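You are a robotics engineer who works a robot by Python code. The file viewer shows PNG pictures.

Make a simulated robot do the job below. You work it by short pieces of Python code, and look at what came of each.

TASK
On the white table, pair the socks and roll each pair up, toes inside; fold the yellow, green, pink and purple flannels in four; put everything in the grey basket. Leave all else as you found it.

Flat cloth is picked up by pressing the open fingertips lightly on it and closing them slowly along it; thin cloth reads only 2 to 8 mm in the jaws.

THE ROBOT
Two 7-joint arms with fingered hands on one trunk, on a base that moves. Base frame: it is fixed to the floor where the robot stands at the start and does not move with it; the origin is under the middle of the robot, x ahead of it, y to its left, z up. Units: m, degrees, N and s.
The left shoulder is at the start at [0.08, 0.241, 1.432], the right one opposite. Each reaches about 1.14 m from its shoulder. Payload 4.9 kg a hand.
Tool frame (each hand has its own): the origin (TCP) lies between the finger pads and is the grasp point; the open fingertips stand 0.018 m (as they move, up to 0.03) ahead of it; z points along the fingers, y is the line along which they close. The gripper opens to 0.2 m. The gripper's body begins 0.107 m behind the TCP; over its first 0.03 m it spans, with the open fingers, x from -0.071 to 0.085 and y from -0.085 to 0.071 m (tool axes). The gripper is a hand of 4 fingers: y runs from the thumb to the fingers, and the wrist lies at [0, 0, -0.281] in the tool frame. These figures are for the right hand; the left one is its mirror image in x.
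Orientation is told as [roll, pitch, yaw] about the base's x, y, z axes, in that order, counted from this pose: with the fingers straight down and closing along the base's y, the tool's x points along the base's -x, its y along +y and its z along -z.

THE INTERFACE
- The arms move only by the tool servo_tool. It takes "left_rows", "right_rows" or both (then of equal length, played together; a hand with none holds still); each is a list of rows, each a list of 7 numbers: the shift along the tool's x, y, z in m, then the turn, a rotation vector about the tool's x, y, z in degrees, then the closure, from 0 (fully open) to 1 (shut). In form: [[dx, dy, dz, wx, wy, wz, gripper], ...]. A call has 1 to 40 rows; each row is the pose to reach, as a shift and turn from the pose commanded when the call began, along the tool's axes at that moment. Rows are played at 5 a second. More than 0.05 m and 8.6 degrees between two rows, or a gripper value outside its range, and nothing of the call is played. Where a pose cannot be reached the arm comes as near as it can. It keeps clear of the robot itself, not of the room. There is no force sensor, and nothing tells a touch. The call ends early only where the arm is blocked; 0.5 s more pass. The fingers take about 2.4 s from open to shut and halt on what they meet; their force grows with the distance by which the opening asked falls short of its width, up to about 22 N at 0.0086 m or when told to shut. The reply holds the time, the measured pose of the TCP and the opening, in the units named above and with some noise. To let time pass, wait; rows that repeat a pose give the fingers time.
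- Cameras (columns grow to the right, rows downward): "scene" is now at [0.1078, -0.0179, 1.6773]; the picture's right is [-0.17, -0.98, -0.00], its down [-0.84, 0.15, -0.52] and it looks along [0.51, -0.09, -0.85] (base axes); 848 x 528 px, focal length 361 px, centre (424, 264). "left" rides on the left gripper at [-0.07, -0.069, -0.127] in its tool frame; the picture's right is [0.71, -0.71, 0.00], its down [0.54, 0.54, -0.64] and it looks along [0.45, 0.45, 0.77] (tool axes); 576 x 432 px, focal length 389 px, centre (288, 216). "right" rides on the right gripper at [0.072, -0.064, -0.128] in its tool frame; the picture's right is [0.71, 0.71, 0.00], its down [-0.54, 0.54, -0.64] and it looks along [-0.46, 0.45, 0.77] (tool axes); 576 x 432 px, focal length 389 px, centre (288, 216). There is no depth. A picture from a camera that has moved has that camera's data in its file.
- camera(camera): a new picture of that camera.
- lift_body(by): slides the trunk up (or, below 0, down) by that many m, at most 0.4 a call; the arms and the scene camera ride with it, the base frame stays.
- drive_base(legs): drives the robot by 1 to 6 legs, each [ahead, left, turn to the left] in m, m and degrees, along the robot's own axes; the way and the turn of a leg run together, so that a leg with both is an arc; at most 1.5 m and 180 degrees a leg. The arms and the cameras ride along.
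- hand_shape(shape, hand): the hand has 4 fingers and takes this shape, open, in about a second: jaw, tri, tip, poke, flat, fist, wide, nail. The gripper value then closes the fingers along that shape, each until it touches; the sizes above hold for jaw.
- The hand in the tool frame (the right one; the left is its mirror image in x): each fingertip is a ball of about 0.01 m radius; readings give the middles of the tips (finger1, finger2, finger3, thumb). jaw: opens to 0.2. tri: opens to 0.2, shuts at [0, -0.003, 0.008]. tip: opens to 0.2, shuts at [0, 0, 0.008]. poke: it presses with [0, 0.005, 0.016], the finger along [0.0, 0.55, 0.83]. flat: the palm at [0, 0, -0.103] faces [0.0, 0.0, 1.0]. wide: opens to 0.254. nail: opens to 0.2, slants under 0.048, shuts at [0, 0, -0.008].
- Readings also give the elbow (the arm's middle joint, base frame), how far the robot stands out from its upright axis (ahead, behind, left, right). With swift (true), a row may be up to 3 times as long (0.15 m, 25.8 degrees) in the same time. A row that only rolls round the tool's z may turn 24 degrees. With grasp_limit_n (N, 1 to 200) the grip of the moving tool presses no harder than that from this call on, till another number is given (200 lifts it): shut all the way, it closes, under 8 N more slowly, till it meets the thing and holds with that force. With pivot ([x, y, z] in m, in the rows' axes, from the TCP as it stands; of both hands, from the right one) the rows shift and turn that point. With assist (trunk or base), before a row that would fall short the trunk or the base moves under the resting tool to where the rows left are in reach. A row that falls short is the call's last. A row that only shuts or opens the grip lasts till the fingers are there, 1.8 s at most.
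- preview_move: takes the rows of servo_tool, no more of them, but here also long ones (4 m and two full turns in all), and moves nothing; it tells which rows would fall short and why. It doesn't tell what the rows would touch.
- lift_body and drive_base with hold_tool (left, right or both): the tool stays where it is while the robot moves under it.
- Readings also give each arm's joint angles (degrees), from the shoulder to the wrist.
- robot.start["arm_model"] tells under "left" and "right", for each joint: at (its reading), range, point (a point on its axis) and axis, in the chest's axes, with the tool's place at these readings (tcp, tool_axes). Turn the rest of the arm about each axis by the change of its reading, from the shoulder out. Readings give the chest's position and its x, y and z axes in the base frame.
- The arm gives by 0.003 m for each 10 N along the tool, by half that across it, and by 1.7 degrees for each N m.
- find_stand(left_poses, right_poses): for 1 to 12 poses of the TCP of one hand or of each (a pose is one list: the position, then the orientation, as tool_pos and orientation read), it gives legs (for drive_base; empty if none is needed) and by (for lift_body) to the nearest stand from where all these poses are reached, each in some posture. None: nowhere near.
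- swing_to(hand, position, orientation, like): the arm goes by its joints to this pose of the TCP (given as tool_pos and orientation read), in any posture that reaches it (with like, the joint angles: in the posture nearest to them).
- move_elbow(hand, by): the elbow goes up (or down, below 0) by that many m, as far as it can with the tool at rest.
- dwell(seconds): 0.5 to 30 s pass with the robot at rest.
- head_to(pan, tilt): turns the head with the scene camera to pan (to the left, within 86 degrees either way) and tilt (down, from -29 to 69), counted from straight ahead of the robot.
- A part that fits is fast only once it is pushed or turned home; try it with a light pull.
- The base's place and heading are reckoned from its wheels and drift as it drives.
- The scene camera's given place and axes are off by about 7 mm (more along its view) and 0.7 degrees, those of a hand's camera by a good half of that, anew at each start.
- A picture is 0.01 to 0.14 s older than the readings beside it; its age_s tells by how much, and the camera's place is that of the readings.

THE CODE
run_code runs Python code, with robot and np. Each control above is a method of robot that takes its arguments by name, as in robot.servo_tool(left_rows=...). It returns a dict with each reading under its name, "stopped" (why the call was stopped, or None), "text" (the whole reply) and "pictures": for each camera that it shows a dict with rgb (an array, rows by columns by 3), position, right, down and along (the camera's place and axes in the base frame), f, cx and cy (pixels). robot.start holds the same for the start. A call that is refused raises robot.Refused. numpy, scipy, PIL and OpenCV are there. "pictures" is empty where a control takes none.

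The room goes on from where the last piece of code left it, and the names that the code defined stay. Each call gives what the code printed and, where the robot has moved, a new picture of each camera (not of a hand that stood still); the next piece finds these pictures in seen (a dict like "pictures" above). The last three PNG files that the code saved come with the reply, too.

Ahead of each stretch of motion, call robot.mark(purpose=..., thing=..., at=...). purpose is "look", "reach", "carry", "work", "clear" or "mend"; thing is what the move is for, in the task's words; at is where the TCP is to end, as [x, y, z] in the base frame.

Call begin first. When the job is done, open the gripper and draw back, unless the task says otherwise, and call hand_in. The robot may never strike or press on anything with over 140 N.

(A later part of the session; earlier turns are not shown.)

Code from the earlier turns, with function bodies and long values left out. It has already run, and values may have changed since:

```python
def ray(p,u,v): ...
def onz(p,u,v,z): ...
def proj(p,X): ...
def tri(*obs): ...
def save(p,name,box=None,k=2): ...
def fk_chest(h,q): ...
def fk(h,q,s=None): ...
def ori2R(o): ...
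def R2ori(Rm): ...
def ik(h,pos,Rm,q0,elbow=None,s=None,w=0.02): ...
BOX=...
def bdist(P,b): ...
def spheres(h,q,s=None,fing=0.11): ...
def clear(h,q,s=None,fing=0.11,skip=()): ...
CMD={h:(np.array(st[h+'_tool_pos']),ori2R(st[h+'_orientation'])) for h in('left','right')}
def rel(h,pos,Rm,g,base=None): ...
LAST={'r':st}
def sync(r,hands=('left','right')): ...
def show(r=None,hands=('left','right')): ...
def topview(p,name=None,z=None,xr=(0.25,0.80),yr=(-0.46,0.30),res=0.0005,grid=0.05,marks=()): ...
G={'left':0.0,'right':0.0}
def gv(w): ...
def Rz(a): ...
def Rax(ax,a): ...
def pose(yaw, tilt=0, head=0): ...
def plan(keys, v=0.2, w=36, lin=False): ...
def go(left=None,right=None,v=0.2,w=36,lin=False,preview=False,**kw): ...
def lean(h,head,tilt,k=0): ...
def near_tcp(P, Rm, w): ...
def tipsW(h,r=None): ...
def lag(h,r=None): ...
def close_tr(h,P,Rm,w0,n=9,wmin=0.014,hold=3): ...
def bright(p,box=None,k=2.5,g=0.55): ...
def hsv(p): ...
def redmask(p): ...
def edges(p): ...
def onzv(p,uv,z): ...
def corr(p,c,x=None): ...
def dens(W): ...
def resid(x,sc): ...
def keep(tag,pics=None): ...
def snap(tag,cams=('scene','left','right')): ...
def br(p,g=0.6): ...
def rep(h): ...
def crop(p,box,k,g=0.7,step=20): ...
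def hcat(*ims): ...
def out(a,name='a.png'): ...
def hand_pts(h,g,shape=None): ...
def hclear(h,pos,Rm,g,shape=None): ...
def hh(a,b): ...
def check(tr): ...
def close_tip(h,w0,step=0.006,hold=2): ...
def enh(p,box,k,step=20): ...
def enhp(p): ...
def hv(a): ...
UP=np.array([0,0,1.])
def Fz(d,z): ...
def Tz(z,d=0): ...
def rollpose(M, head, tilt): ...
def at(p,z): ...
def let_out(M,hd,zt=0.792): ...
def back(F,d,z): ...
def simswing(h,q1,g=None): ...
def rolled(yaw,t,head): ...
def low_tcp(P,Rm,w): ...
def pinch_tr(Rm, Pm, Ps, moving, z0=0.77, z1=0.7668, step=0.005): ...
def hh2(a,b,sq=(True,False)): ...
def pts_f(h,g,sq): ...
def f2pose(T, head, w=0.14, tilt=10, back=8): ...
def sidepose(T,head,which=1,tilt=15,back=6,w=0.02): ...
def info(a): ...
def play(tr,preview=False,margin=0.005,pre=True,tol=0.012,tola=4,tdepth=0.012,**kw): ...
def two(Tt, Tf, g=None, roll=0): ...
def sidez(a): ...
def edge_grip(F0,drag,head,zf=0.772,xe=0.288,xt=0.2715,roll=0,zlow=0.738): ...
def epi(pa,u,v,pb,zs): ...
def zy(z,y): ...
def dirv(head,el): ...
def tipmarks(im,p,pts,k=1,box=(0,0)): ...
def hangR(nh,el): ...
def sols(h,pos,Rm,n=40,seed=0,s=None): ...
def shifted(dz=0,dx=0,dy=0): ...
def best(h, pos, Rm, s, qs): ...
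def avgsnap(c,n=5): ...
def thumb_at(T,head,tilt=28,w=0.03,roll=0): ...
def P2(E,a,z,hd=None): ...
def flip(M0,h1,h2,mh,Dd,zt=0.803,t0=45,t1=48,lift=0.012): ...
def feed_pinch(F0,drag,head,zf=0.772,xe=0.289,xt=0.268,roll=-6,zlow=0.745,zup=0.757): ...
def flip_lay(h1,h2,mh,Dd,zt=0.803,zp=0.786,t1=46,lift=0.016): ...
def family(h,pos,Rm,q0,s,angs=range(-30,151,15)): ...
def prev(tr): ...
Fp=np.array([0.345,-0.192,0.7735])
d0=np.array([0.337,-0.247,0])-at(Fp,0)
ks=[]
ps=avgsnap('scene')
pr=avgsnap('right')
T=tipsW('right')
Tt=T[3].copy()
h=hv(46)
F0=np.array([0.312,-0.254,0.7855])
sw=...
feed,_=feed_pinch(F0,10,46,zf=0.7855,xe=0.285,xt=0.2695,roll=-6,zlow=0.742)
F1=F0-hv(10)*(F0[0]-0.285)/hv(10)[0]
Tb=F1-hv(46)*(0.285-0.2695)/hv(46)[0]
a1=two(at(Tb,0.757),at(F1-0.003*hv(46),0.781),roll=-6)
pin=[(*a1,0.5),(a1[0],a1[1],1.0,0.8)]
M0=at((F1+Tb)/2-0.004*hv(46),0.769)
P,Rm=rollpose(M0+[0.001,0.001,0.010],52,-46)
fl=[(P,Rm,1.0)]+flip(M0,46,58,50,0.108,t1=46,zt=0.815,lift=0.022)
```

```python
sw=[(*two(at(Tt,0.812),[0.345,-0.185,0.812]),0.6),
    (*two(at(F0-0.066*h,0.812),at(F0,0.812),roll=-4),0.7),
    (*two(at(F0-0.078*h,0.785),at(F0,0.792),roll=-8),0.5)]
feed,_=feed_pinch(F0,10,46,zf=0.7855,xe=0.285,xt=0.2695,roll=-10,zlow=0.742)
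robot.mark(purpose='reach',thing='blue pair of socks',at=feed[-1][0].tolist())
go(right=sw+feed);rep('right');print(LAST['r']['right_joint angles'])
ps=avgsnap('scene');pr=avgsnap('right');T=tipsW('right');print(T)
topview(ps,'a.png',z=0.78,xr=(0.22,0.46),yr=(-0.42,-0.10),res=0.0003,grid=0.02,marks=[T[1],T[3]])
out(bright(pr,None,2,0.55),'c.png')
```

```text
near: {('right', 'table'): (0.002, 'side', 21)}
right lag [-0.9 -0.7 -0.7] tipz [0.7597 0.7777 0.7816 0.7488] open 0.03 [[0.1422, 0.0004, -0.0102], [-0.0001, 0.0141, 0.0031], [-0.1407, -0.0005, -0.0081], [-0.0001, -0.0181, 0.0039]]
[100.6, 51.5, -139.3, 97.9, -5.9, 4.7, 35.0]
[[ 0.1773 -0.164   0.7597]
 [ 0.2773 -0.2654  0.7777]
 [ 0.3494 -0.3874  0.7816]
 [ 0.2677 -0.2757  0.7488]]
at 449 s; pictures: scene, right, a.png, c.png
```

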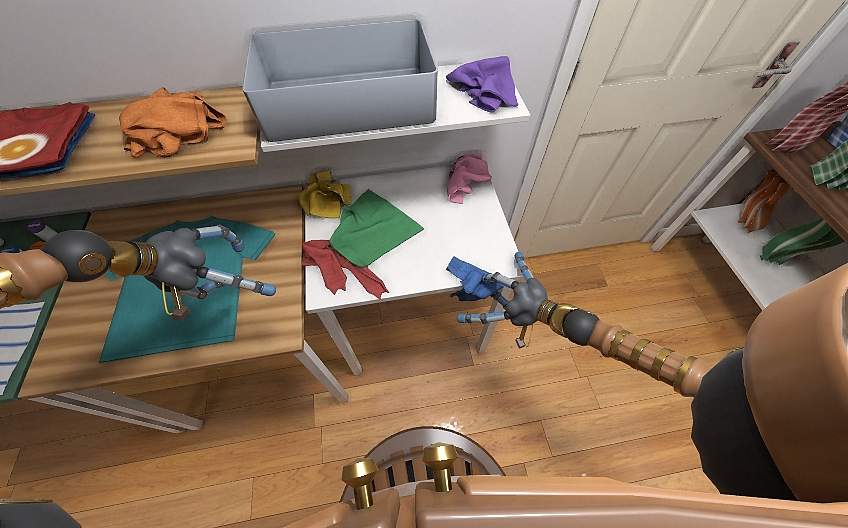

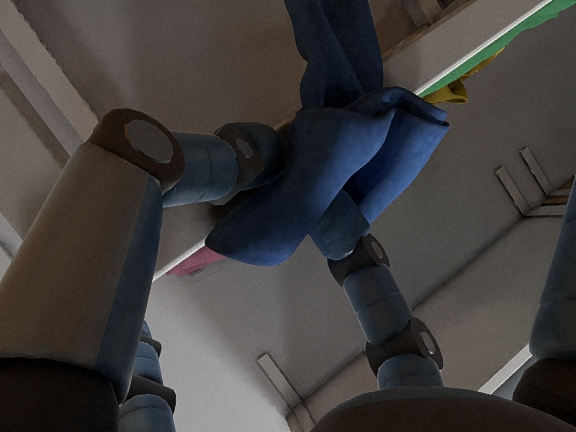

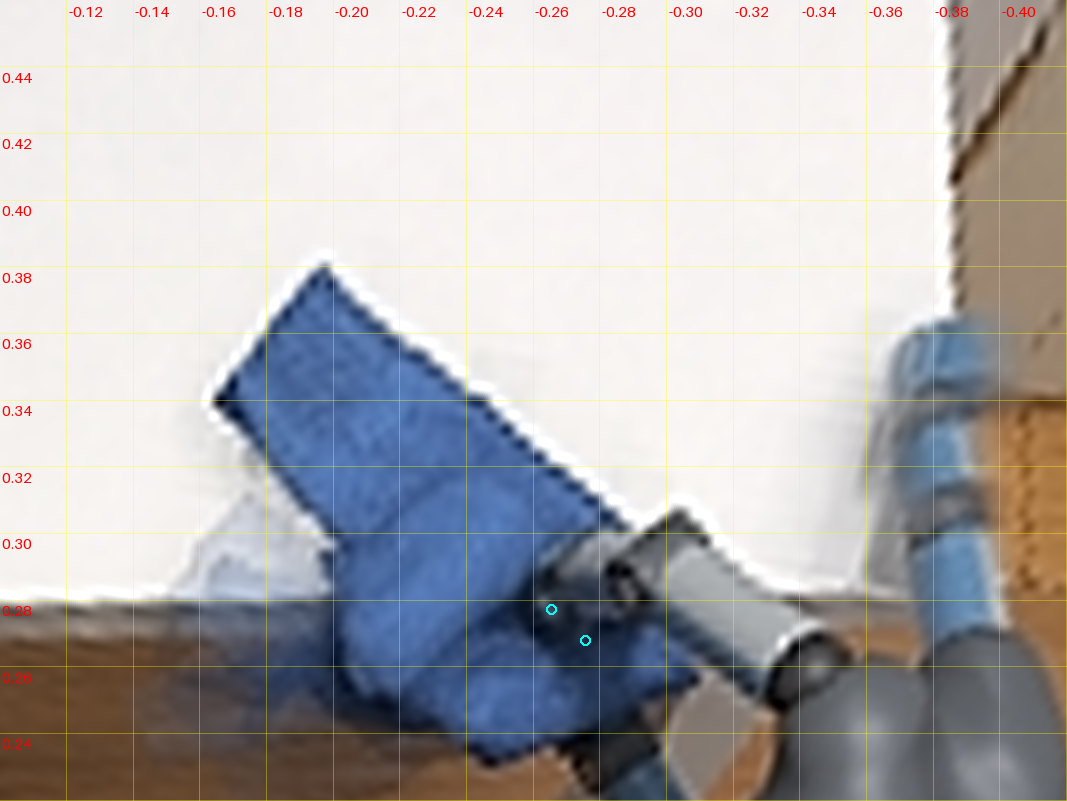

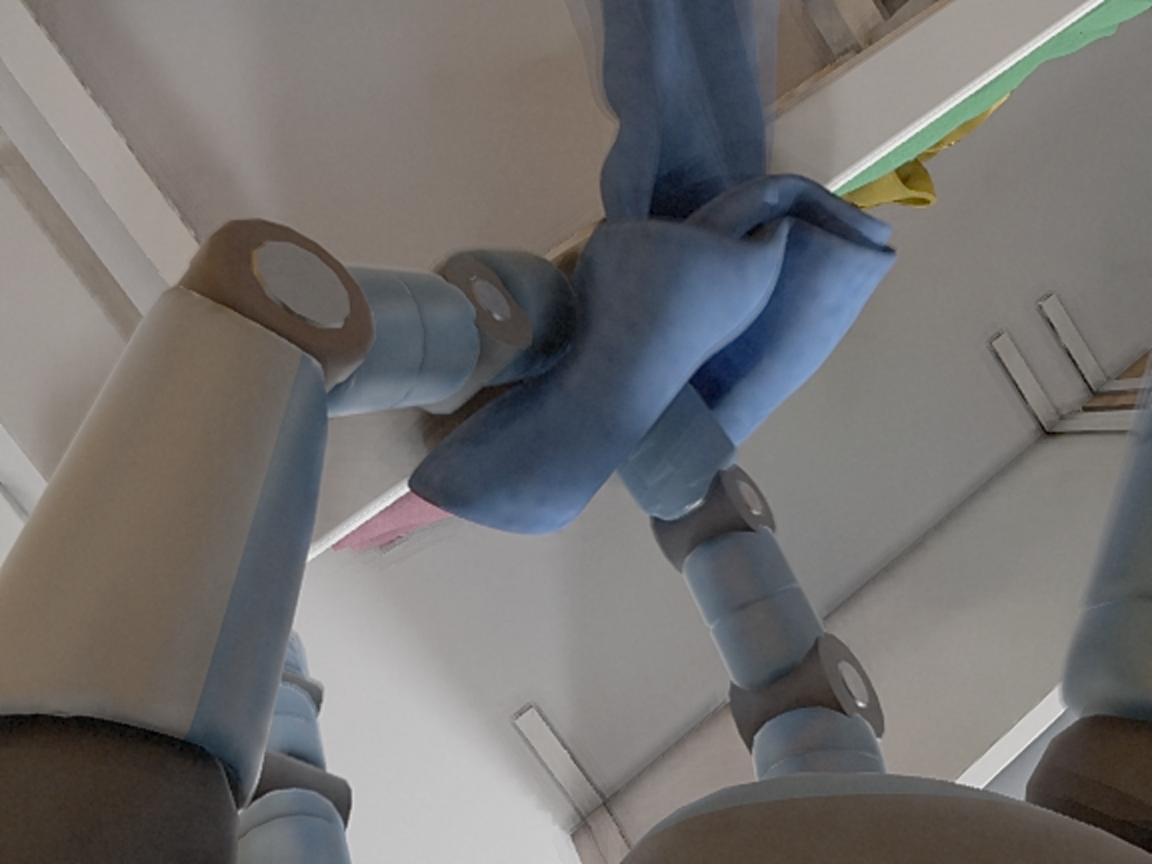

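```python
a1=two(at(Tb,0.756),at(F1-0.003*hv(46),0.781),roll=-10)
robot.mark(purpose='reach',thing='blue pair of socks',at=a1[0].tolist())
go(right=[(a1[0],a1[1],gv(0.008),0.5),(a1[0],a1[1],1.0,0.8)]);rep('right');print(LAST['r']['right_joint angles'])
ps=avgsnap('scene');pr=avgsnap('right');T=tipsW('right');print(T,np.linalg.norm(T[1]-T[3]))
topview(ps,'a.png',z=0.78,xr=(0.22,0.46),yr=(-0.42,-0.10),res=0.0003,grid=0.02,marks=[T[1],T[3]])
out(bright(pr,None,2,0.55),'c.png')
```

```text
near: {('right', 'table'): (0.001, 'finger', 5)}
right lag [-0.8 -0.5 -0.9] tipz [0.7555 0.7782 0.7806 0.7586] open 0.0221 [[0.1162, -0.0007, 0.0072], [0.0001, 0.0101, 0.0036], [-0.1156, -0.0002, 0.0059], [0.0005, -0.0142, 0.0042]]
[91.8, 58.7, -139.4, 105.1, -1.6, -10.5, 38.5]
[[ 0.2033 -0.1781  0.7555]
 [ 0.2768 -0.2658  0.7782]
 [ 0.3449 -0.3599  0.7806]
 [ 0.2665 -0.2759  0.7586]] 0.024310697233933882
at 451 s; pictures: scene, right, a.png, c.png
```

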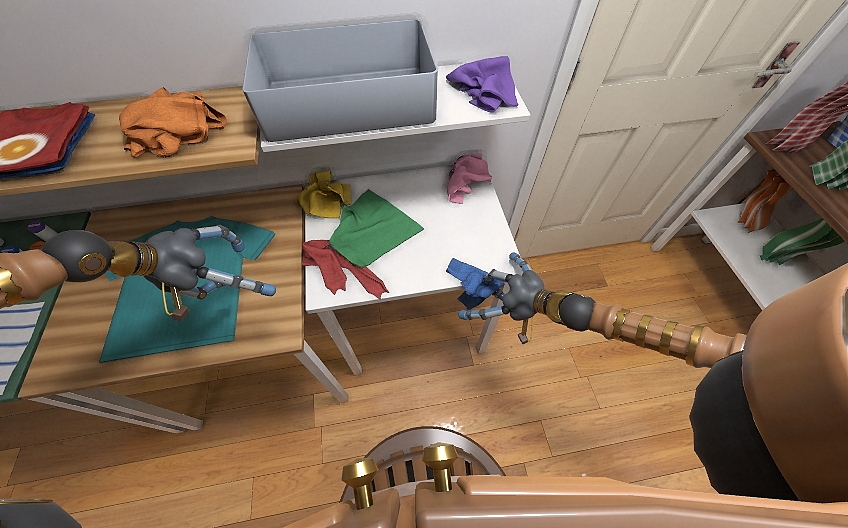

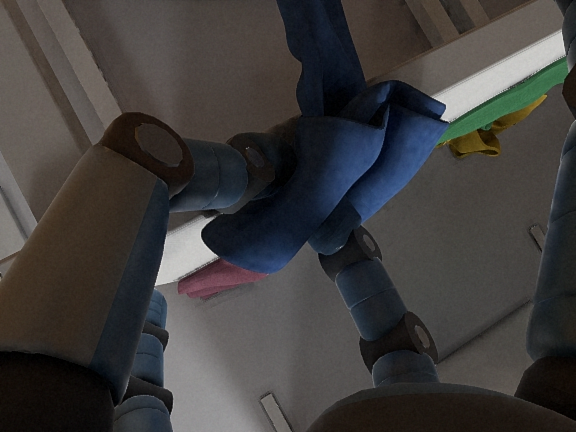

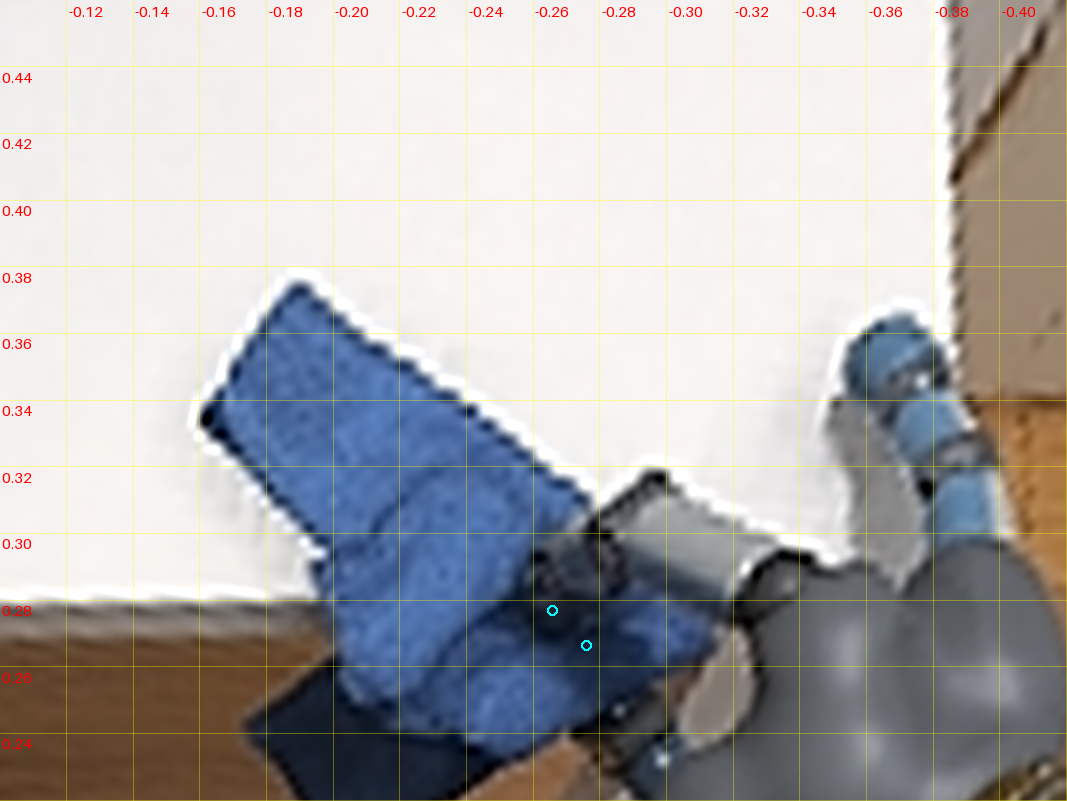

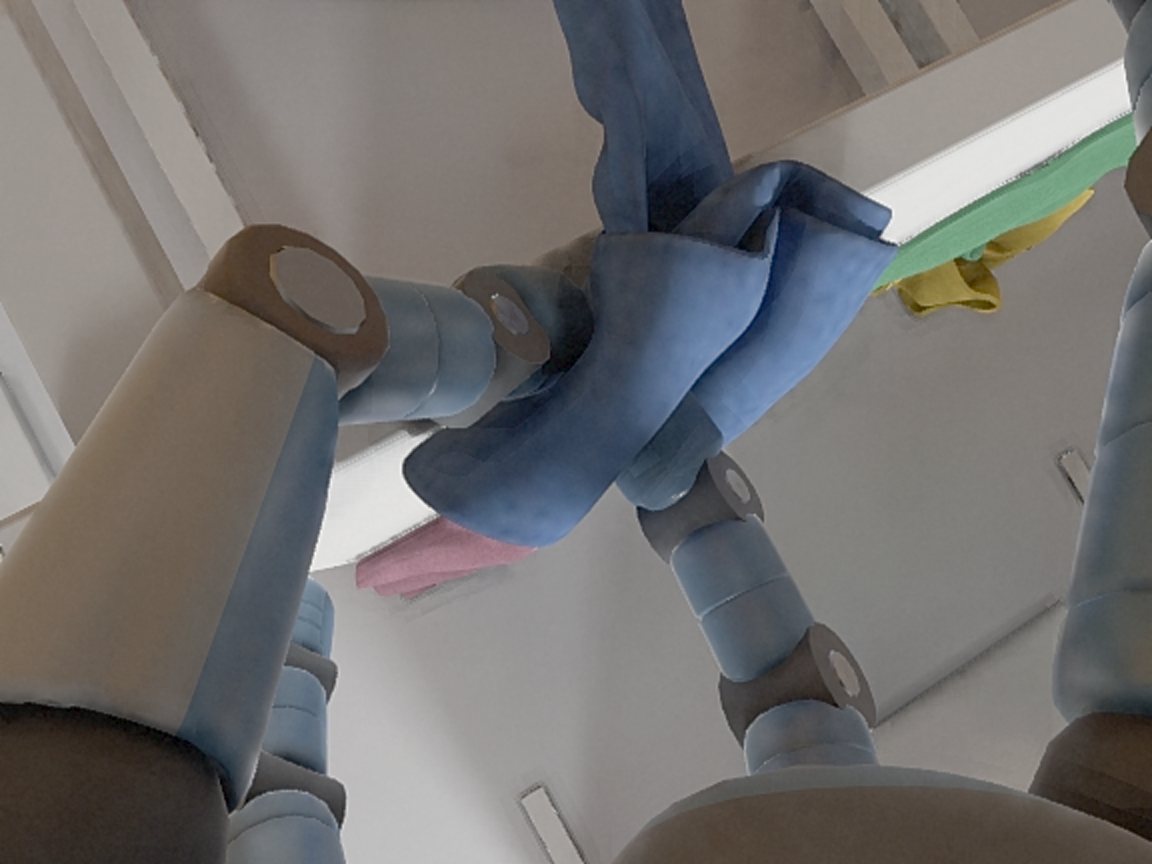

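```python
T=tipsW('right');M0=(T[1]+T[3])/2
ks=[(*rollpose(M0+[0.0,0.0,0.03],50,-42),1.0,0.5),(*rollpose([0.285,-0.262,0.87],50,-22),1.0),(*rollpose([0.31,-0.255,0.935],50,-8),1.0),(*rollpose([0.39,-0.215,0.935],50,-5),1.0)]
robot.mark(purpose='mend',thing='blue pair of socks',at=ks[-1][0].tolist())
go(right=ks,v=0.12);rep('right');print(LAST['r']['right_joint angles'])
ps=avgsnap('scene');pr=avgsnap('right');pl=avgsnap('left')
out(crop(ps,(420,190,560,310),8,0.7,10),'a.png')
out(bright(pr,None,2,0.55),'c.png');out(bright(pl,None,2,0.7),'b.png')
```

```text
near: {('right', 'table'): (0.004, 'finger', 0)}
right lag [-0.4  0.2 -0.8] tipz [0.932  0.9381 0.9333 0.9324] open 0.0211 [[0.1162, -0.0007, 0.0072], [-0.0001, 0.0086, 0.0018], [-0.1156, -0.0002, 0.0059], [-0.0002, -0.0148, 0.0056]]
[38.1, 99.1, -127.8, 100.6, 92.2, -46.4, 9.1]
at 456 s; pictures: scene, right, a.png, c.png, b.png
```

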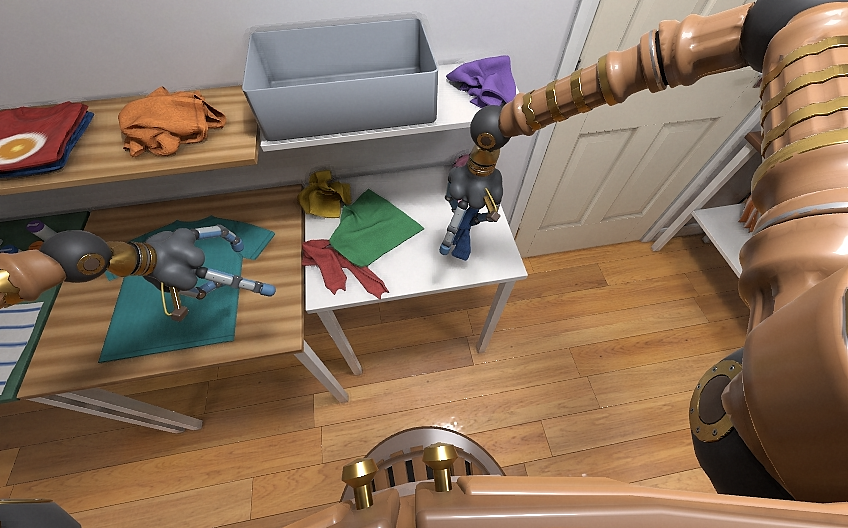

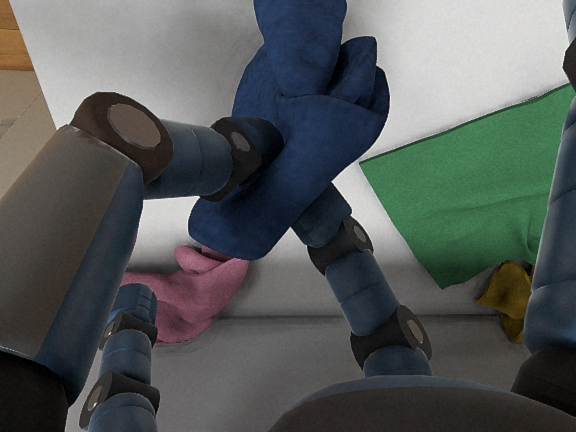

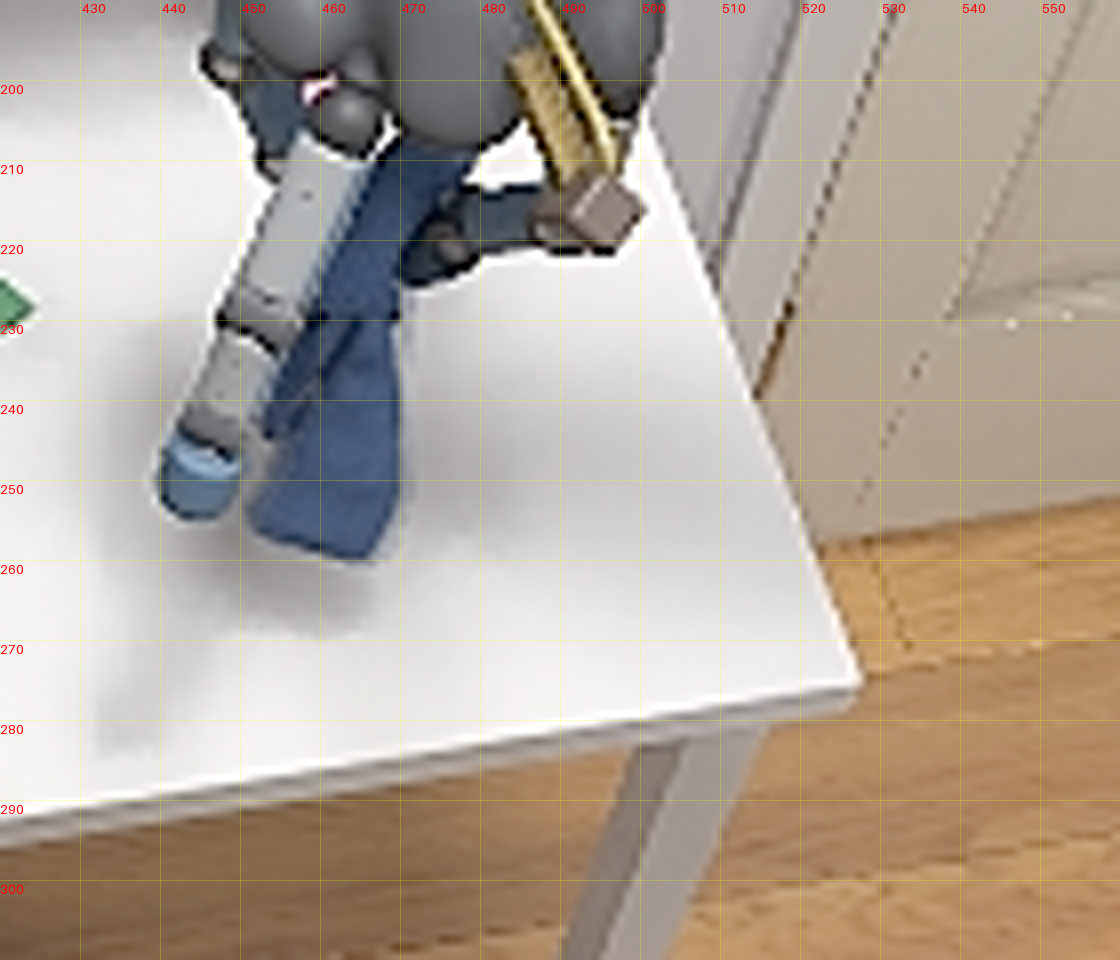

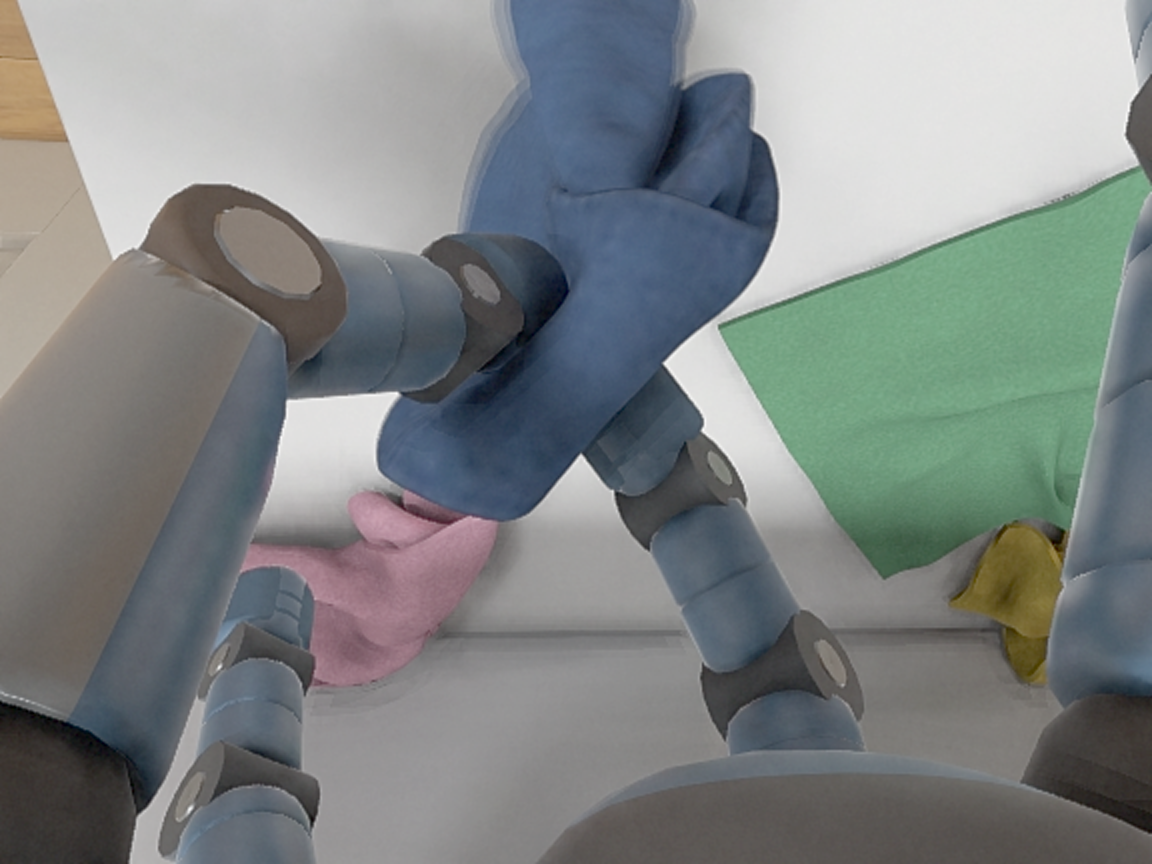

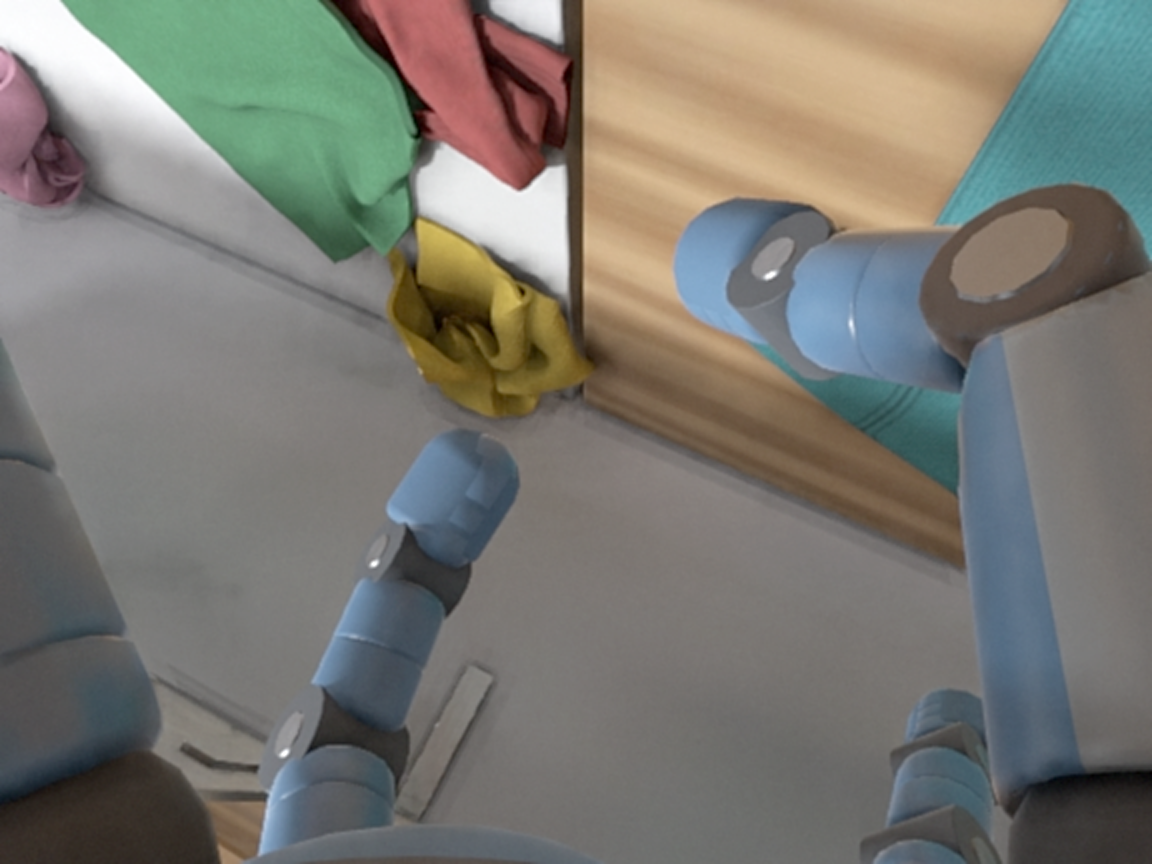

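```python
print(BOX)
ps=avgsnap('scene',8)
out(crop(ps,(230,5,450,160),5,0.8,10),'a.png')
for h in('left','right'):
    print(h,[min(hclear(h,CMD[h][0]+UP*d,CMD[h][1],G[h]).items(),key=lambda x:x[1][0]) for d in(0.1,0.15,0.2,0.3)])
```

```text
{'shelf': ([0.528, -0.4, 1.105], [0.78, 0.245, 1.125]), 'wshelf': ([0.475, 0.247, 1.08], [0.78, 1.3, 1.13]), 'wall': ([0.768, -2, 0], [1.0, 2, 3]), 'table': ([0.283, -0.396, 0.73], [0.78, 0.243, 0.7627]), 'wtable': ([0.17, 0.25, 0.7], [0.78, 1.1, 0.765]), 'bF': ([0.535, -0.168, 1.12], [0.545, 0.232, 1.25]), 'bB': ([0.752, -0.168, 1.12], [0.762, 0.232, 1.25]), 'bR': ([0.535, -0.168, 1.12], [0.762, -0.158, 1.25]), 'bL': ([0.535, 0.222, 1.12], [0.762, 0.232, 1.25])}
left [('wshelf', (0.046, 'side')), ('wshelf', (0.045, 'side')), ('wshelf', (0.059, 'side')), ('wshelf', (0.137, 'side'))]
right [('shelf', (0.032, 'side')), ('shelf', (0.018, 'side')), ('shelf', (0.029, 'side')), ('bF', (0.106, 'finger'))]
at 456 s; pictures: a.png
```

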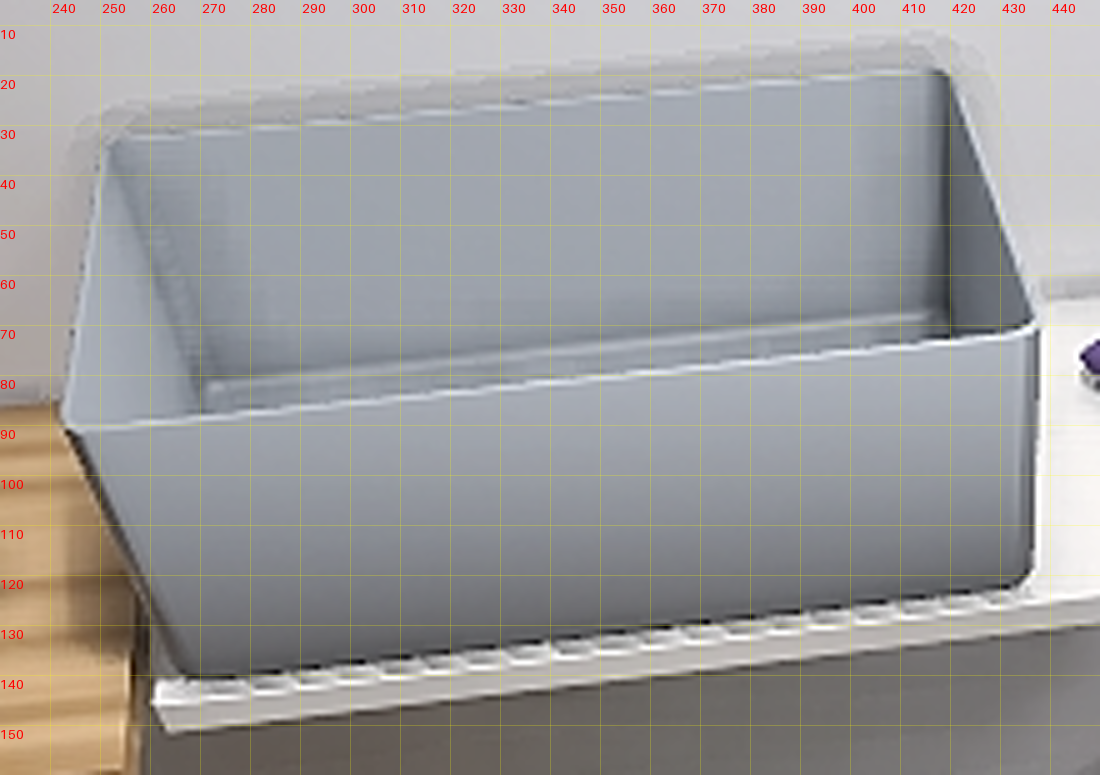

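```python
for nm,(u,v),z in [('botFL',(266,140),1.1225),('botFR',(436,121),1.1225),('floorBL',(270,82),1.127),('floorBR',(419,67.5),1.127),('rimFL',(242,91),1.248),('rimFR',(438,70),1.248),('rimBL',(251,33),1.248),('rimBR',(419.5,18.5),1.248),('shelfFL',(260.5,146),1.1225)]:
    print(nm,onz(ps,u,v,z).round(3))
s=LAST['r']
for dz in (0,0.15,0.3):
    s2=dict(s);s2['chest position']=list(np.array(s['chest position'])+[0,0,dz])
    for M,t in(([0.62,0.03,1.27],10),([0.70,0.03,1.19],20),([0.645,0.03,1.17],28)):
        P,Rm=rollpose(M,180,t)
        print(dz,M,best('right',P,Rm,s2,[30,60,-100,70,60,-70,-100]),best('right',P,Rm,s2,[30,60,-100,70,60,-70,140]),{k:v for k,v in hclear('right',P,Rm,1.0).items() if v[0]<0.03} if dz==0 else '')
```

```text
botFL [0.547 0.234 1.122]
botFR [ 0.549 -0.16   1.122]
floorBL [0.768 0.236 1.127]
floorBR [ 0.77  -0.154  1.127]
rimFL [0.537 0.234 1.248]
rimFR [ 0.545 -0.16   1.248]
rimBL [0.762 0.235 1.248]
rimBR [ 0.764 -0.156  1.248]
shelfFL [0.528 0.245 1.122]
0 [0.62, 0.03, 1.27] (19, 75, [2, 92, -73, 43, 73, -96, -140]) None {}
0 [0.7, 0.03, 1.19] (26, 75, [-4, 88, -75, 31, 65, -79, -146]) None {'wall': (0.019, 'finger'), 'bB': (0.004, 'finger')}
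0 [0.645, 0.03, 1.17] (34, 75, [11, 81, -77, 66, 55, -81, -126]) (0, 75, [-46, 71, 57, 66, -53, -82, 172]) {'shelf': (0.028, 'finger'), 'bF': (-0.014, 'finger')}
0.15 [0.62, 0.03, 1.27] (28, 75, [3, 82, -77, 47, 69, -87, -138]) None 
0.15 [0.7, 0.03, 1.19] (21, 75, [-7, 79, -77, 23, 63, -68, -148]) None 
0.15 [0.645, 0.03, 1.17] (44, 75, [10, 72, -83, 62, 48, -71, -125]) (0, 75, [-48, 66, 70, 61, -55, -67, 172]) 
0.3 [0.62, 0.03, 1.27] (31, 75, [0, 74, -79, 38, 66, -75, -141]) None 
0.3 [0.7, 0.03, 1.19] None None 
0.3 [0.645, 0.03, 1.17] (43, 75, [3, 64, -84, 45, 45, -57, -127]) (0, 75, [-42, 73, 108, 45, -86, -38, 172])
at 456 s; pictures: none, as the robot has not moved
```

```python
h=hv(50);Fq=np.array([0.371,-0.243,0])
ks=[(*rollpose(at(Fq+0.057*h,0.905),50,-20),1.0),
    (*rollpose(at(Fq+0.020*h,0.862),50,-25),1.0,0.6),
    (*rollpose(at(Fq-0.025*h,0.826),50,-22),1.0,0.7)]
robot.mark(purpose='work',thing='blue pair of socks',at=ks[-1][0].tolist())
fl=[(*rollpose(at(Fq,0.832),50,5),1.0),(*rollpose(at(Fq+0.035*h,0.826),50,30),1.0),(*rollpose(at(Fq+0.056*h,0.812),50,46),1.0)]
print(prev(plan({'right':ks+fl})))
go(right=ks,v=0.1);rep('right')
ps=avgsnap('scene');pr=avgsnap('right');T=tipsW('right')
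topview(ps,'a.png',z=0.768,xr=(0.26,0.50),yr=(-0.38,-0.06),res=0.0003,grid=0.02,marks=[T[1],T[3]])
topview(pr,'b.png',z=0.768,xr=(0.26,0.50),yr=(-0.38,-0.06),res=0.0003,grid=0.02,marks=[T[1],T[3]])
out(bright(pr,None,2,0.55),'c.png')
```

```text
['right hand would fall short: row 21 (row 21: the arm is stre ... (row 21: the arm is stretched; short by 0.005 m and 3.0 degrees; the last pose is in reach with the trunk move']
right lag [-0.5 -0.7 -0.8] tipz [0.8227 0.8318 0.8245 0.819 ] open 0.0205 [[0.1162, -0.0007, 0.0072], [0.0004, 0.0094, 0.0017], [-0.1156, -0.0002, 0.0059], [-0.0002, -0.0148, 0.0056]]
at 459 s; pictures: scene, right, a.png, b.png, c.png
```

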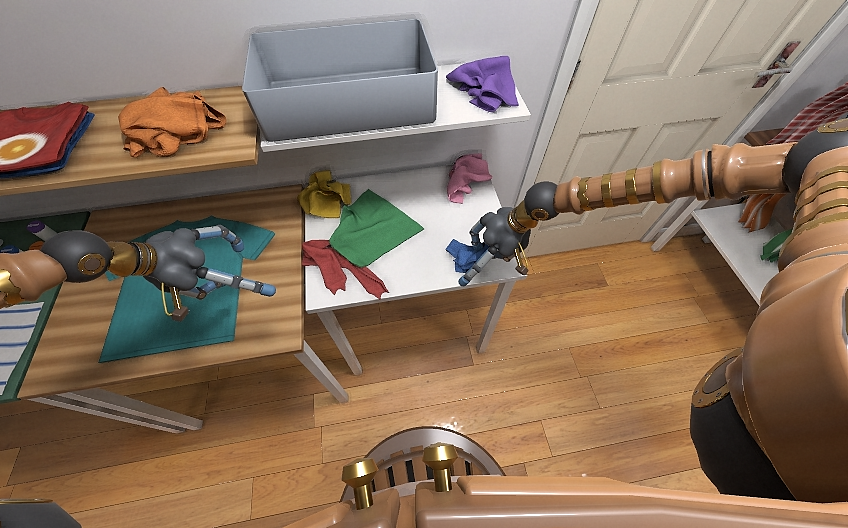

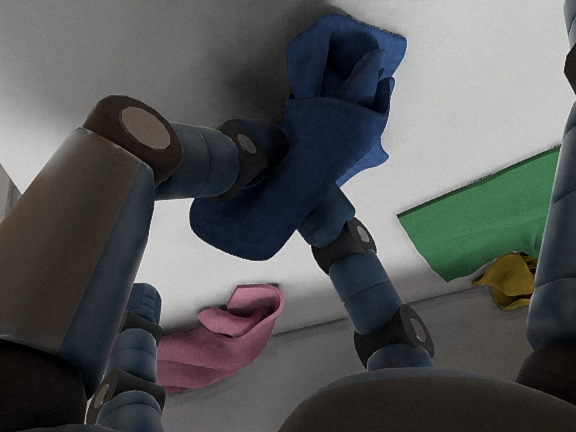

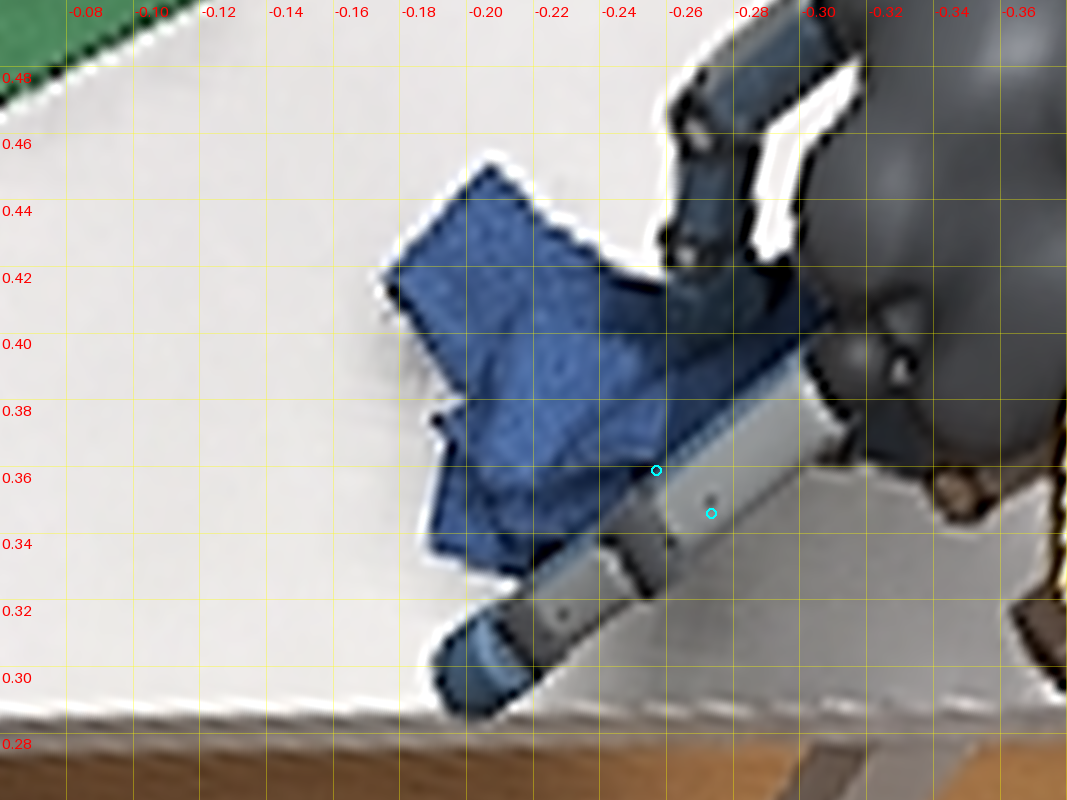

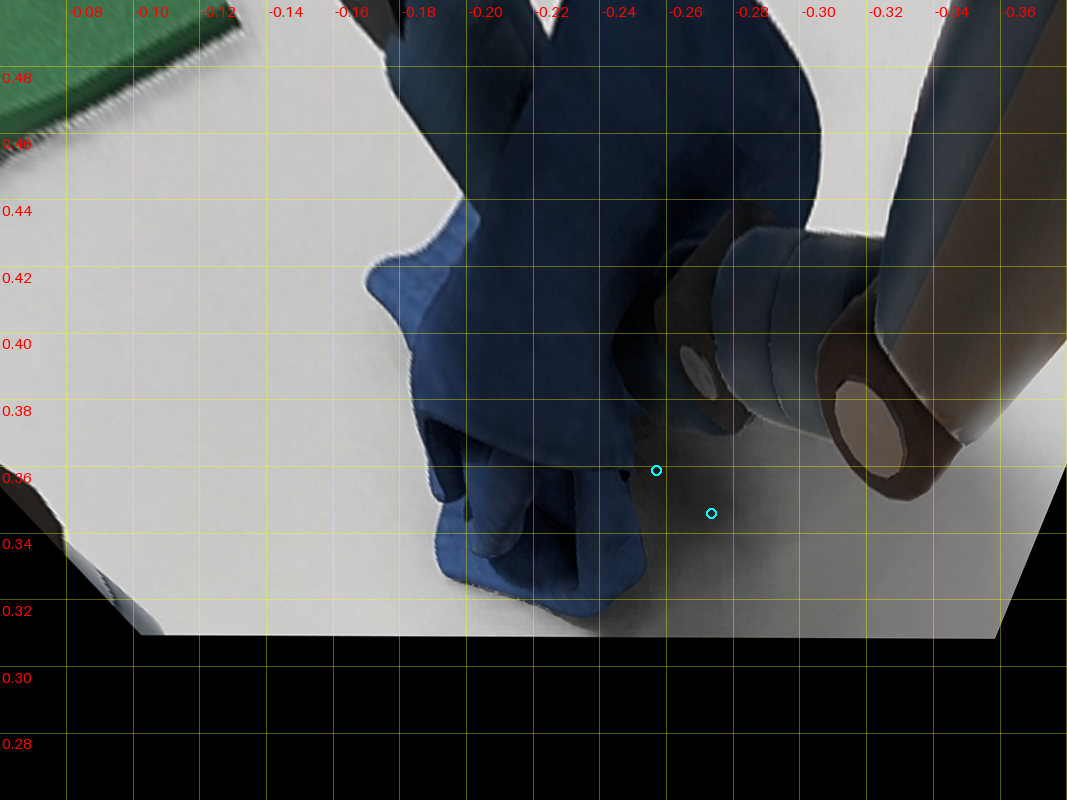

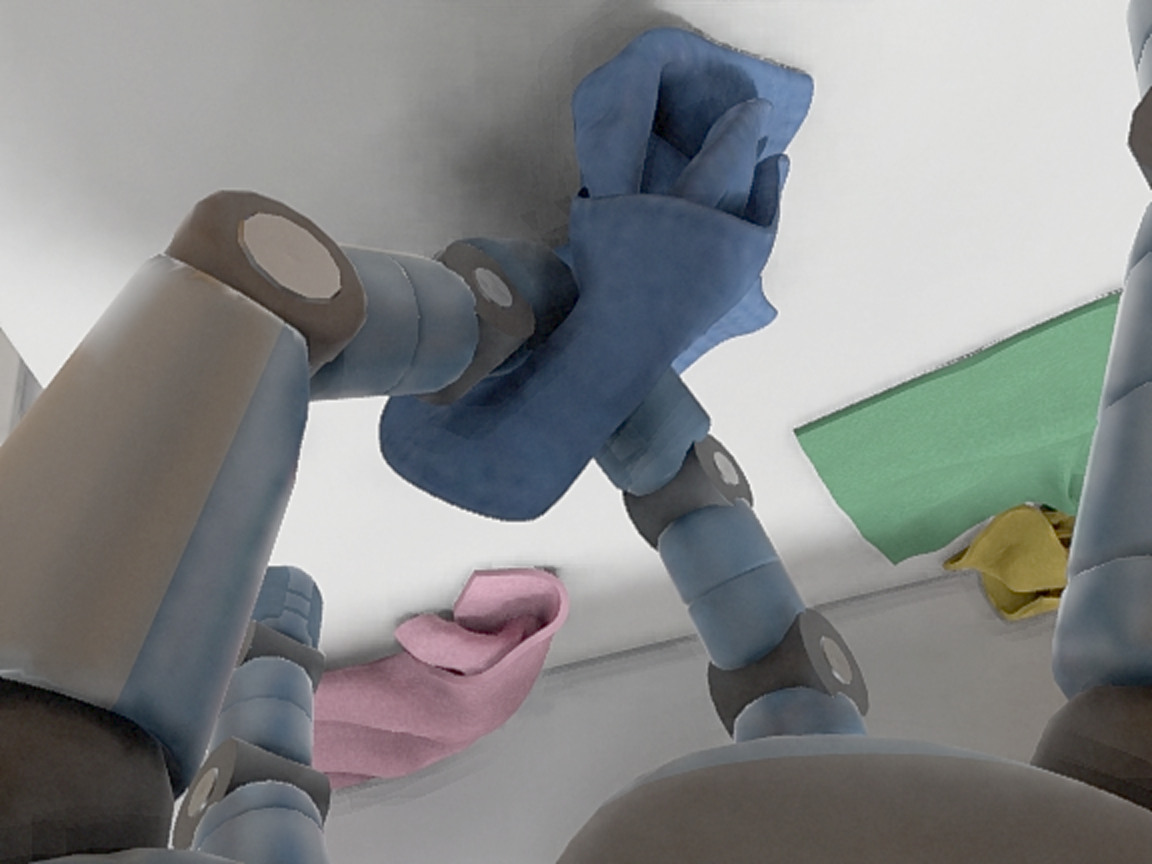

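```python
T=tipsW('right');M0=(T[1]+T[3])/2;h=hv(58)
fl=[(*rollpose(at(M0+0.004*h,0.834),53,6),1.0),(*rollpose(at(M0+0.042*h,0.828),58,30),1.0),(*rollpose(at(M0+0.072*h,0.812),60,45),1.0)]
robot.mark(purpose='work',thing='blue pair of socks',at=fl[-1][0].tolist())
go(right=fl,v=0.1);rep('right')
ps=avgsnap('scene');pr=avgsnap('right');T=tipsW('right')
topview(ps,'a.png',z=0.78,xr=(0.26,0.50),yr=(-0.38,-0.06),res=0.0003,grid=0.02,marks=[T[1],T[3]])
topview(pr,'b.png',z=0.78,xr=(0.26,0.50),yr=(-0.38,-0.06),res=0.0003,grid=0.02,marks=[T[1],T[3]])
out(bright(pr,None,2,0.55),'c.png')
```

```text
right lag [-0.4  0.9 -1.1] tipz [0.8107 0.8086 0.8096 0.8215] open 0.0205 [[0.1162, -0.0007, 0.0072], [-0.0009, 0.0073, 0.0009], [-0.1156, -0.0002, 0.0059], [-0.0005, -0.016, 0.0061]]
at 461 s; pictures: scene, right, a.png, b.png, c.png
```

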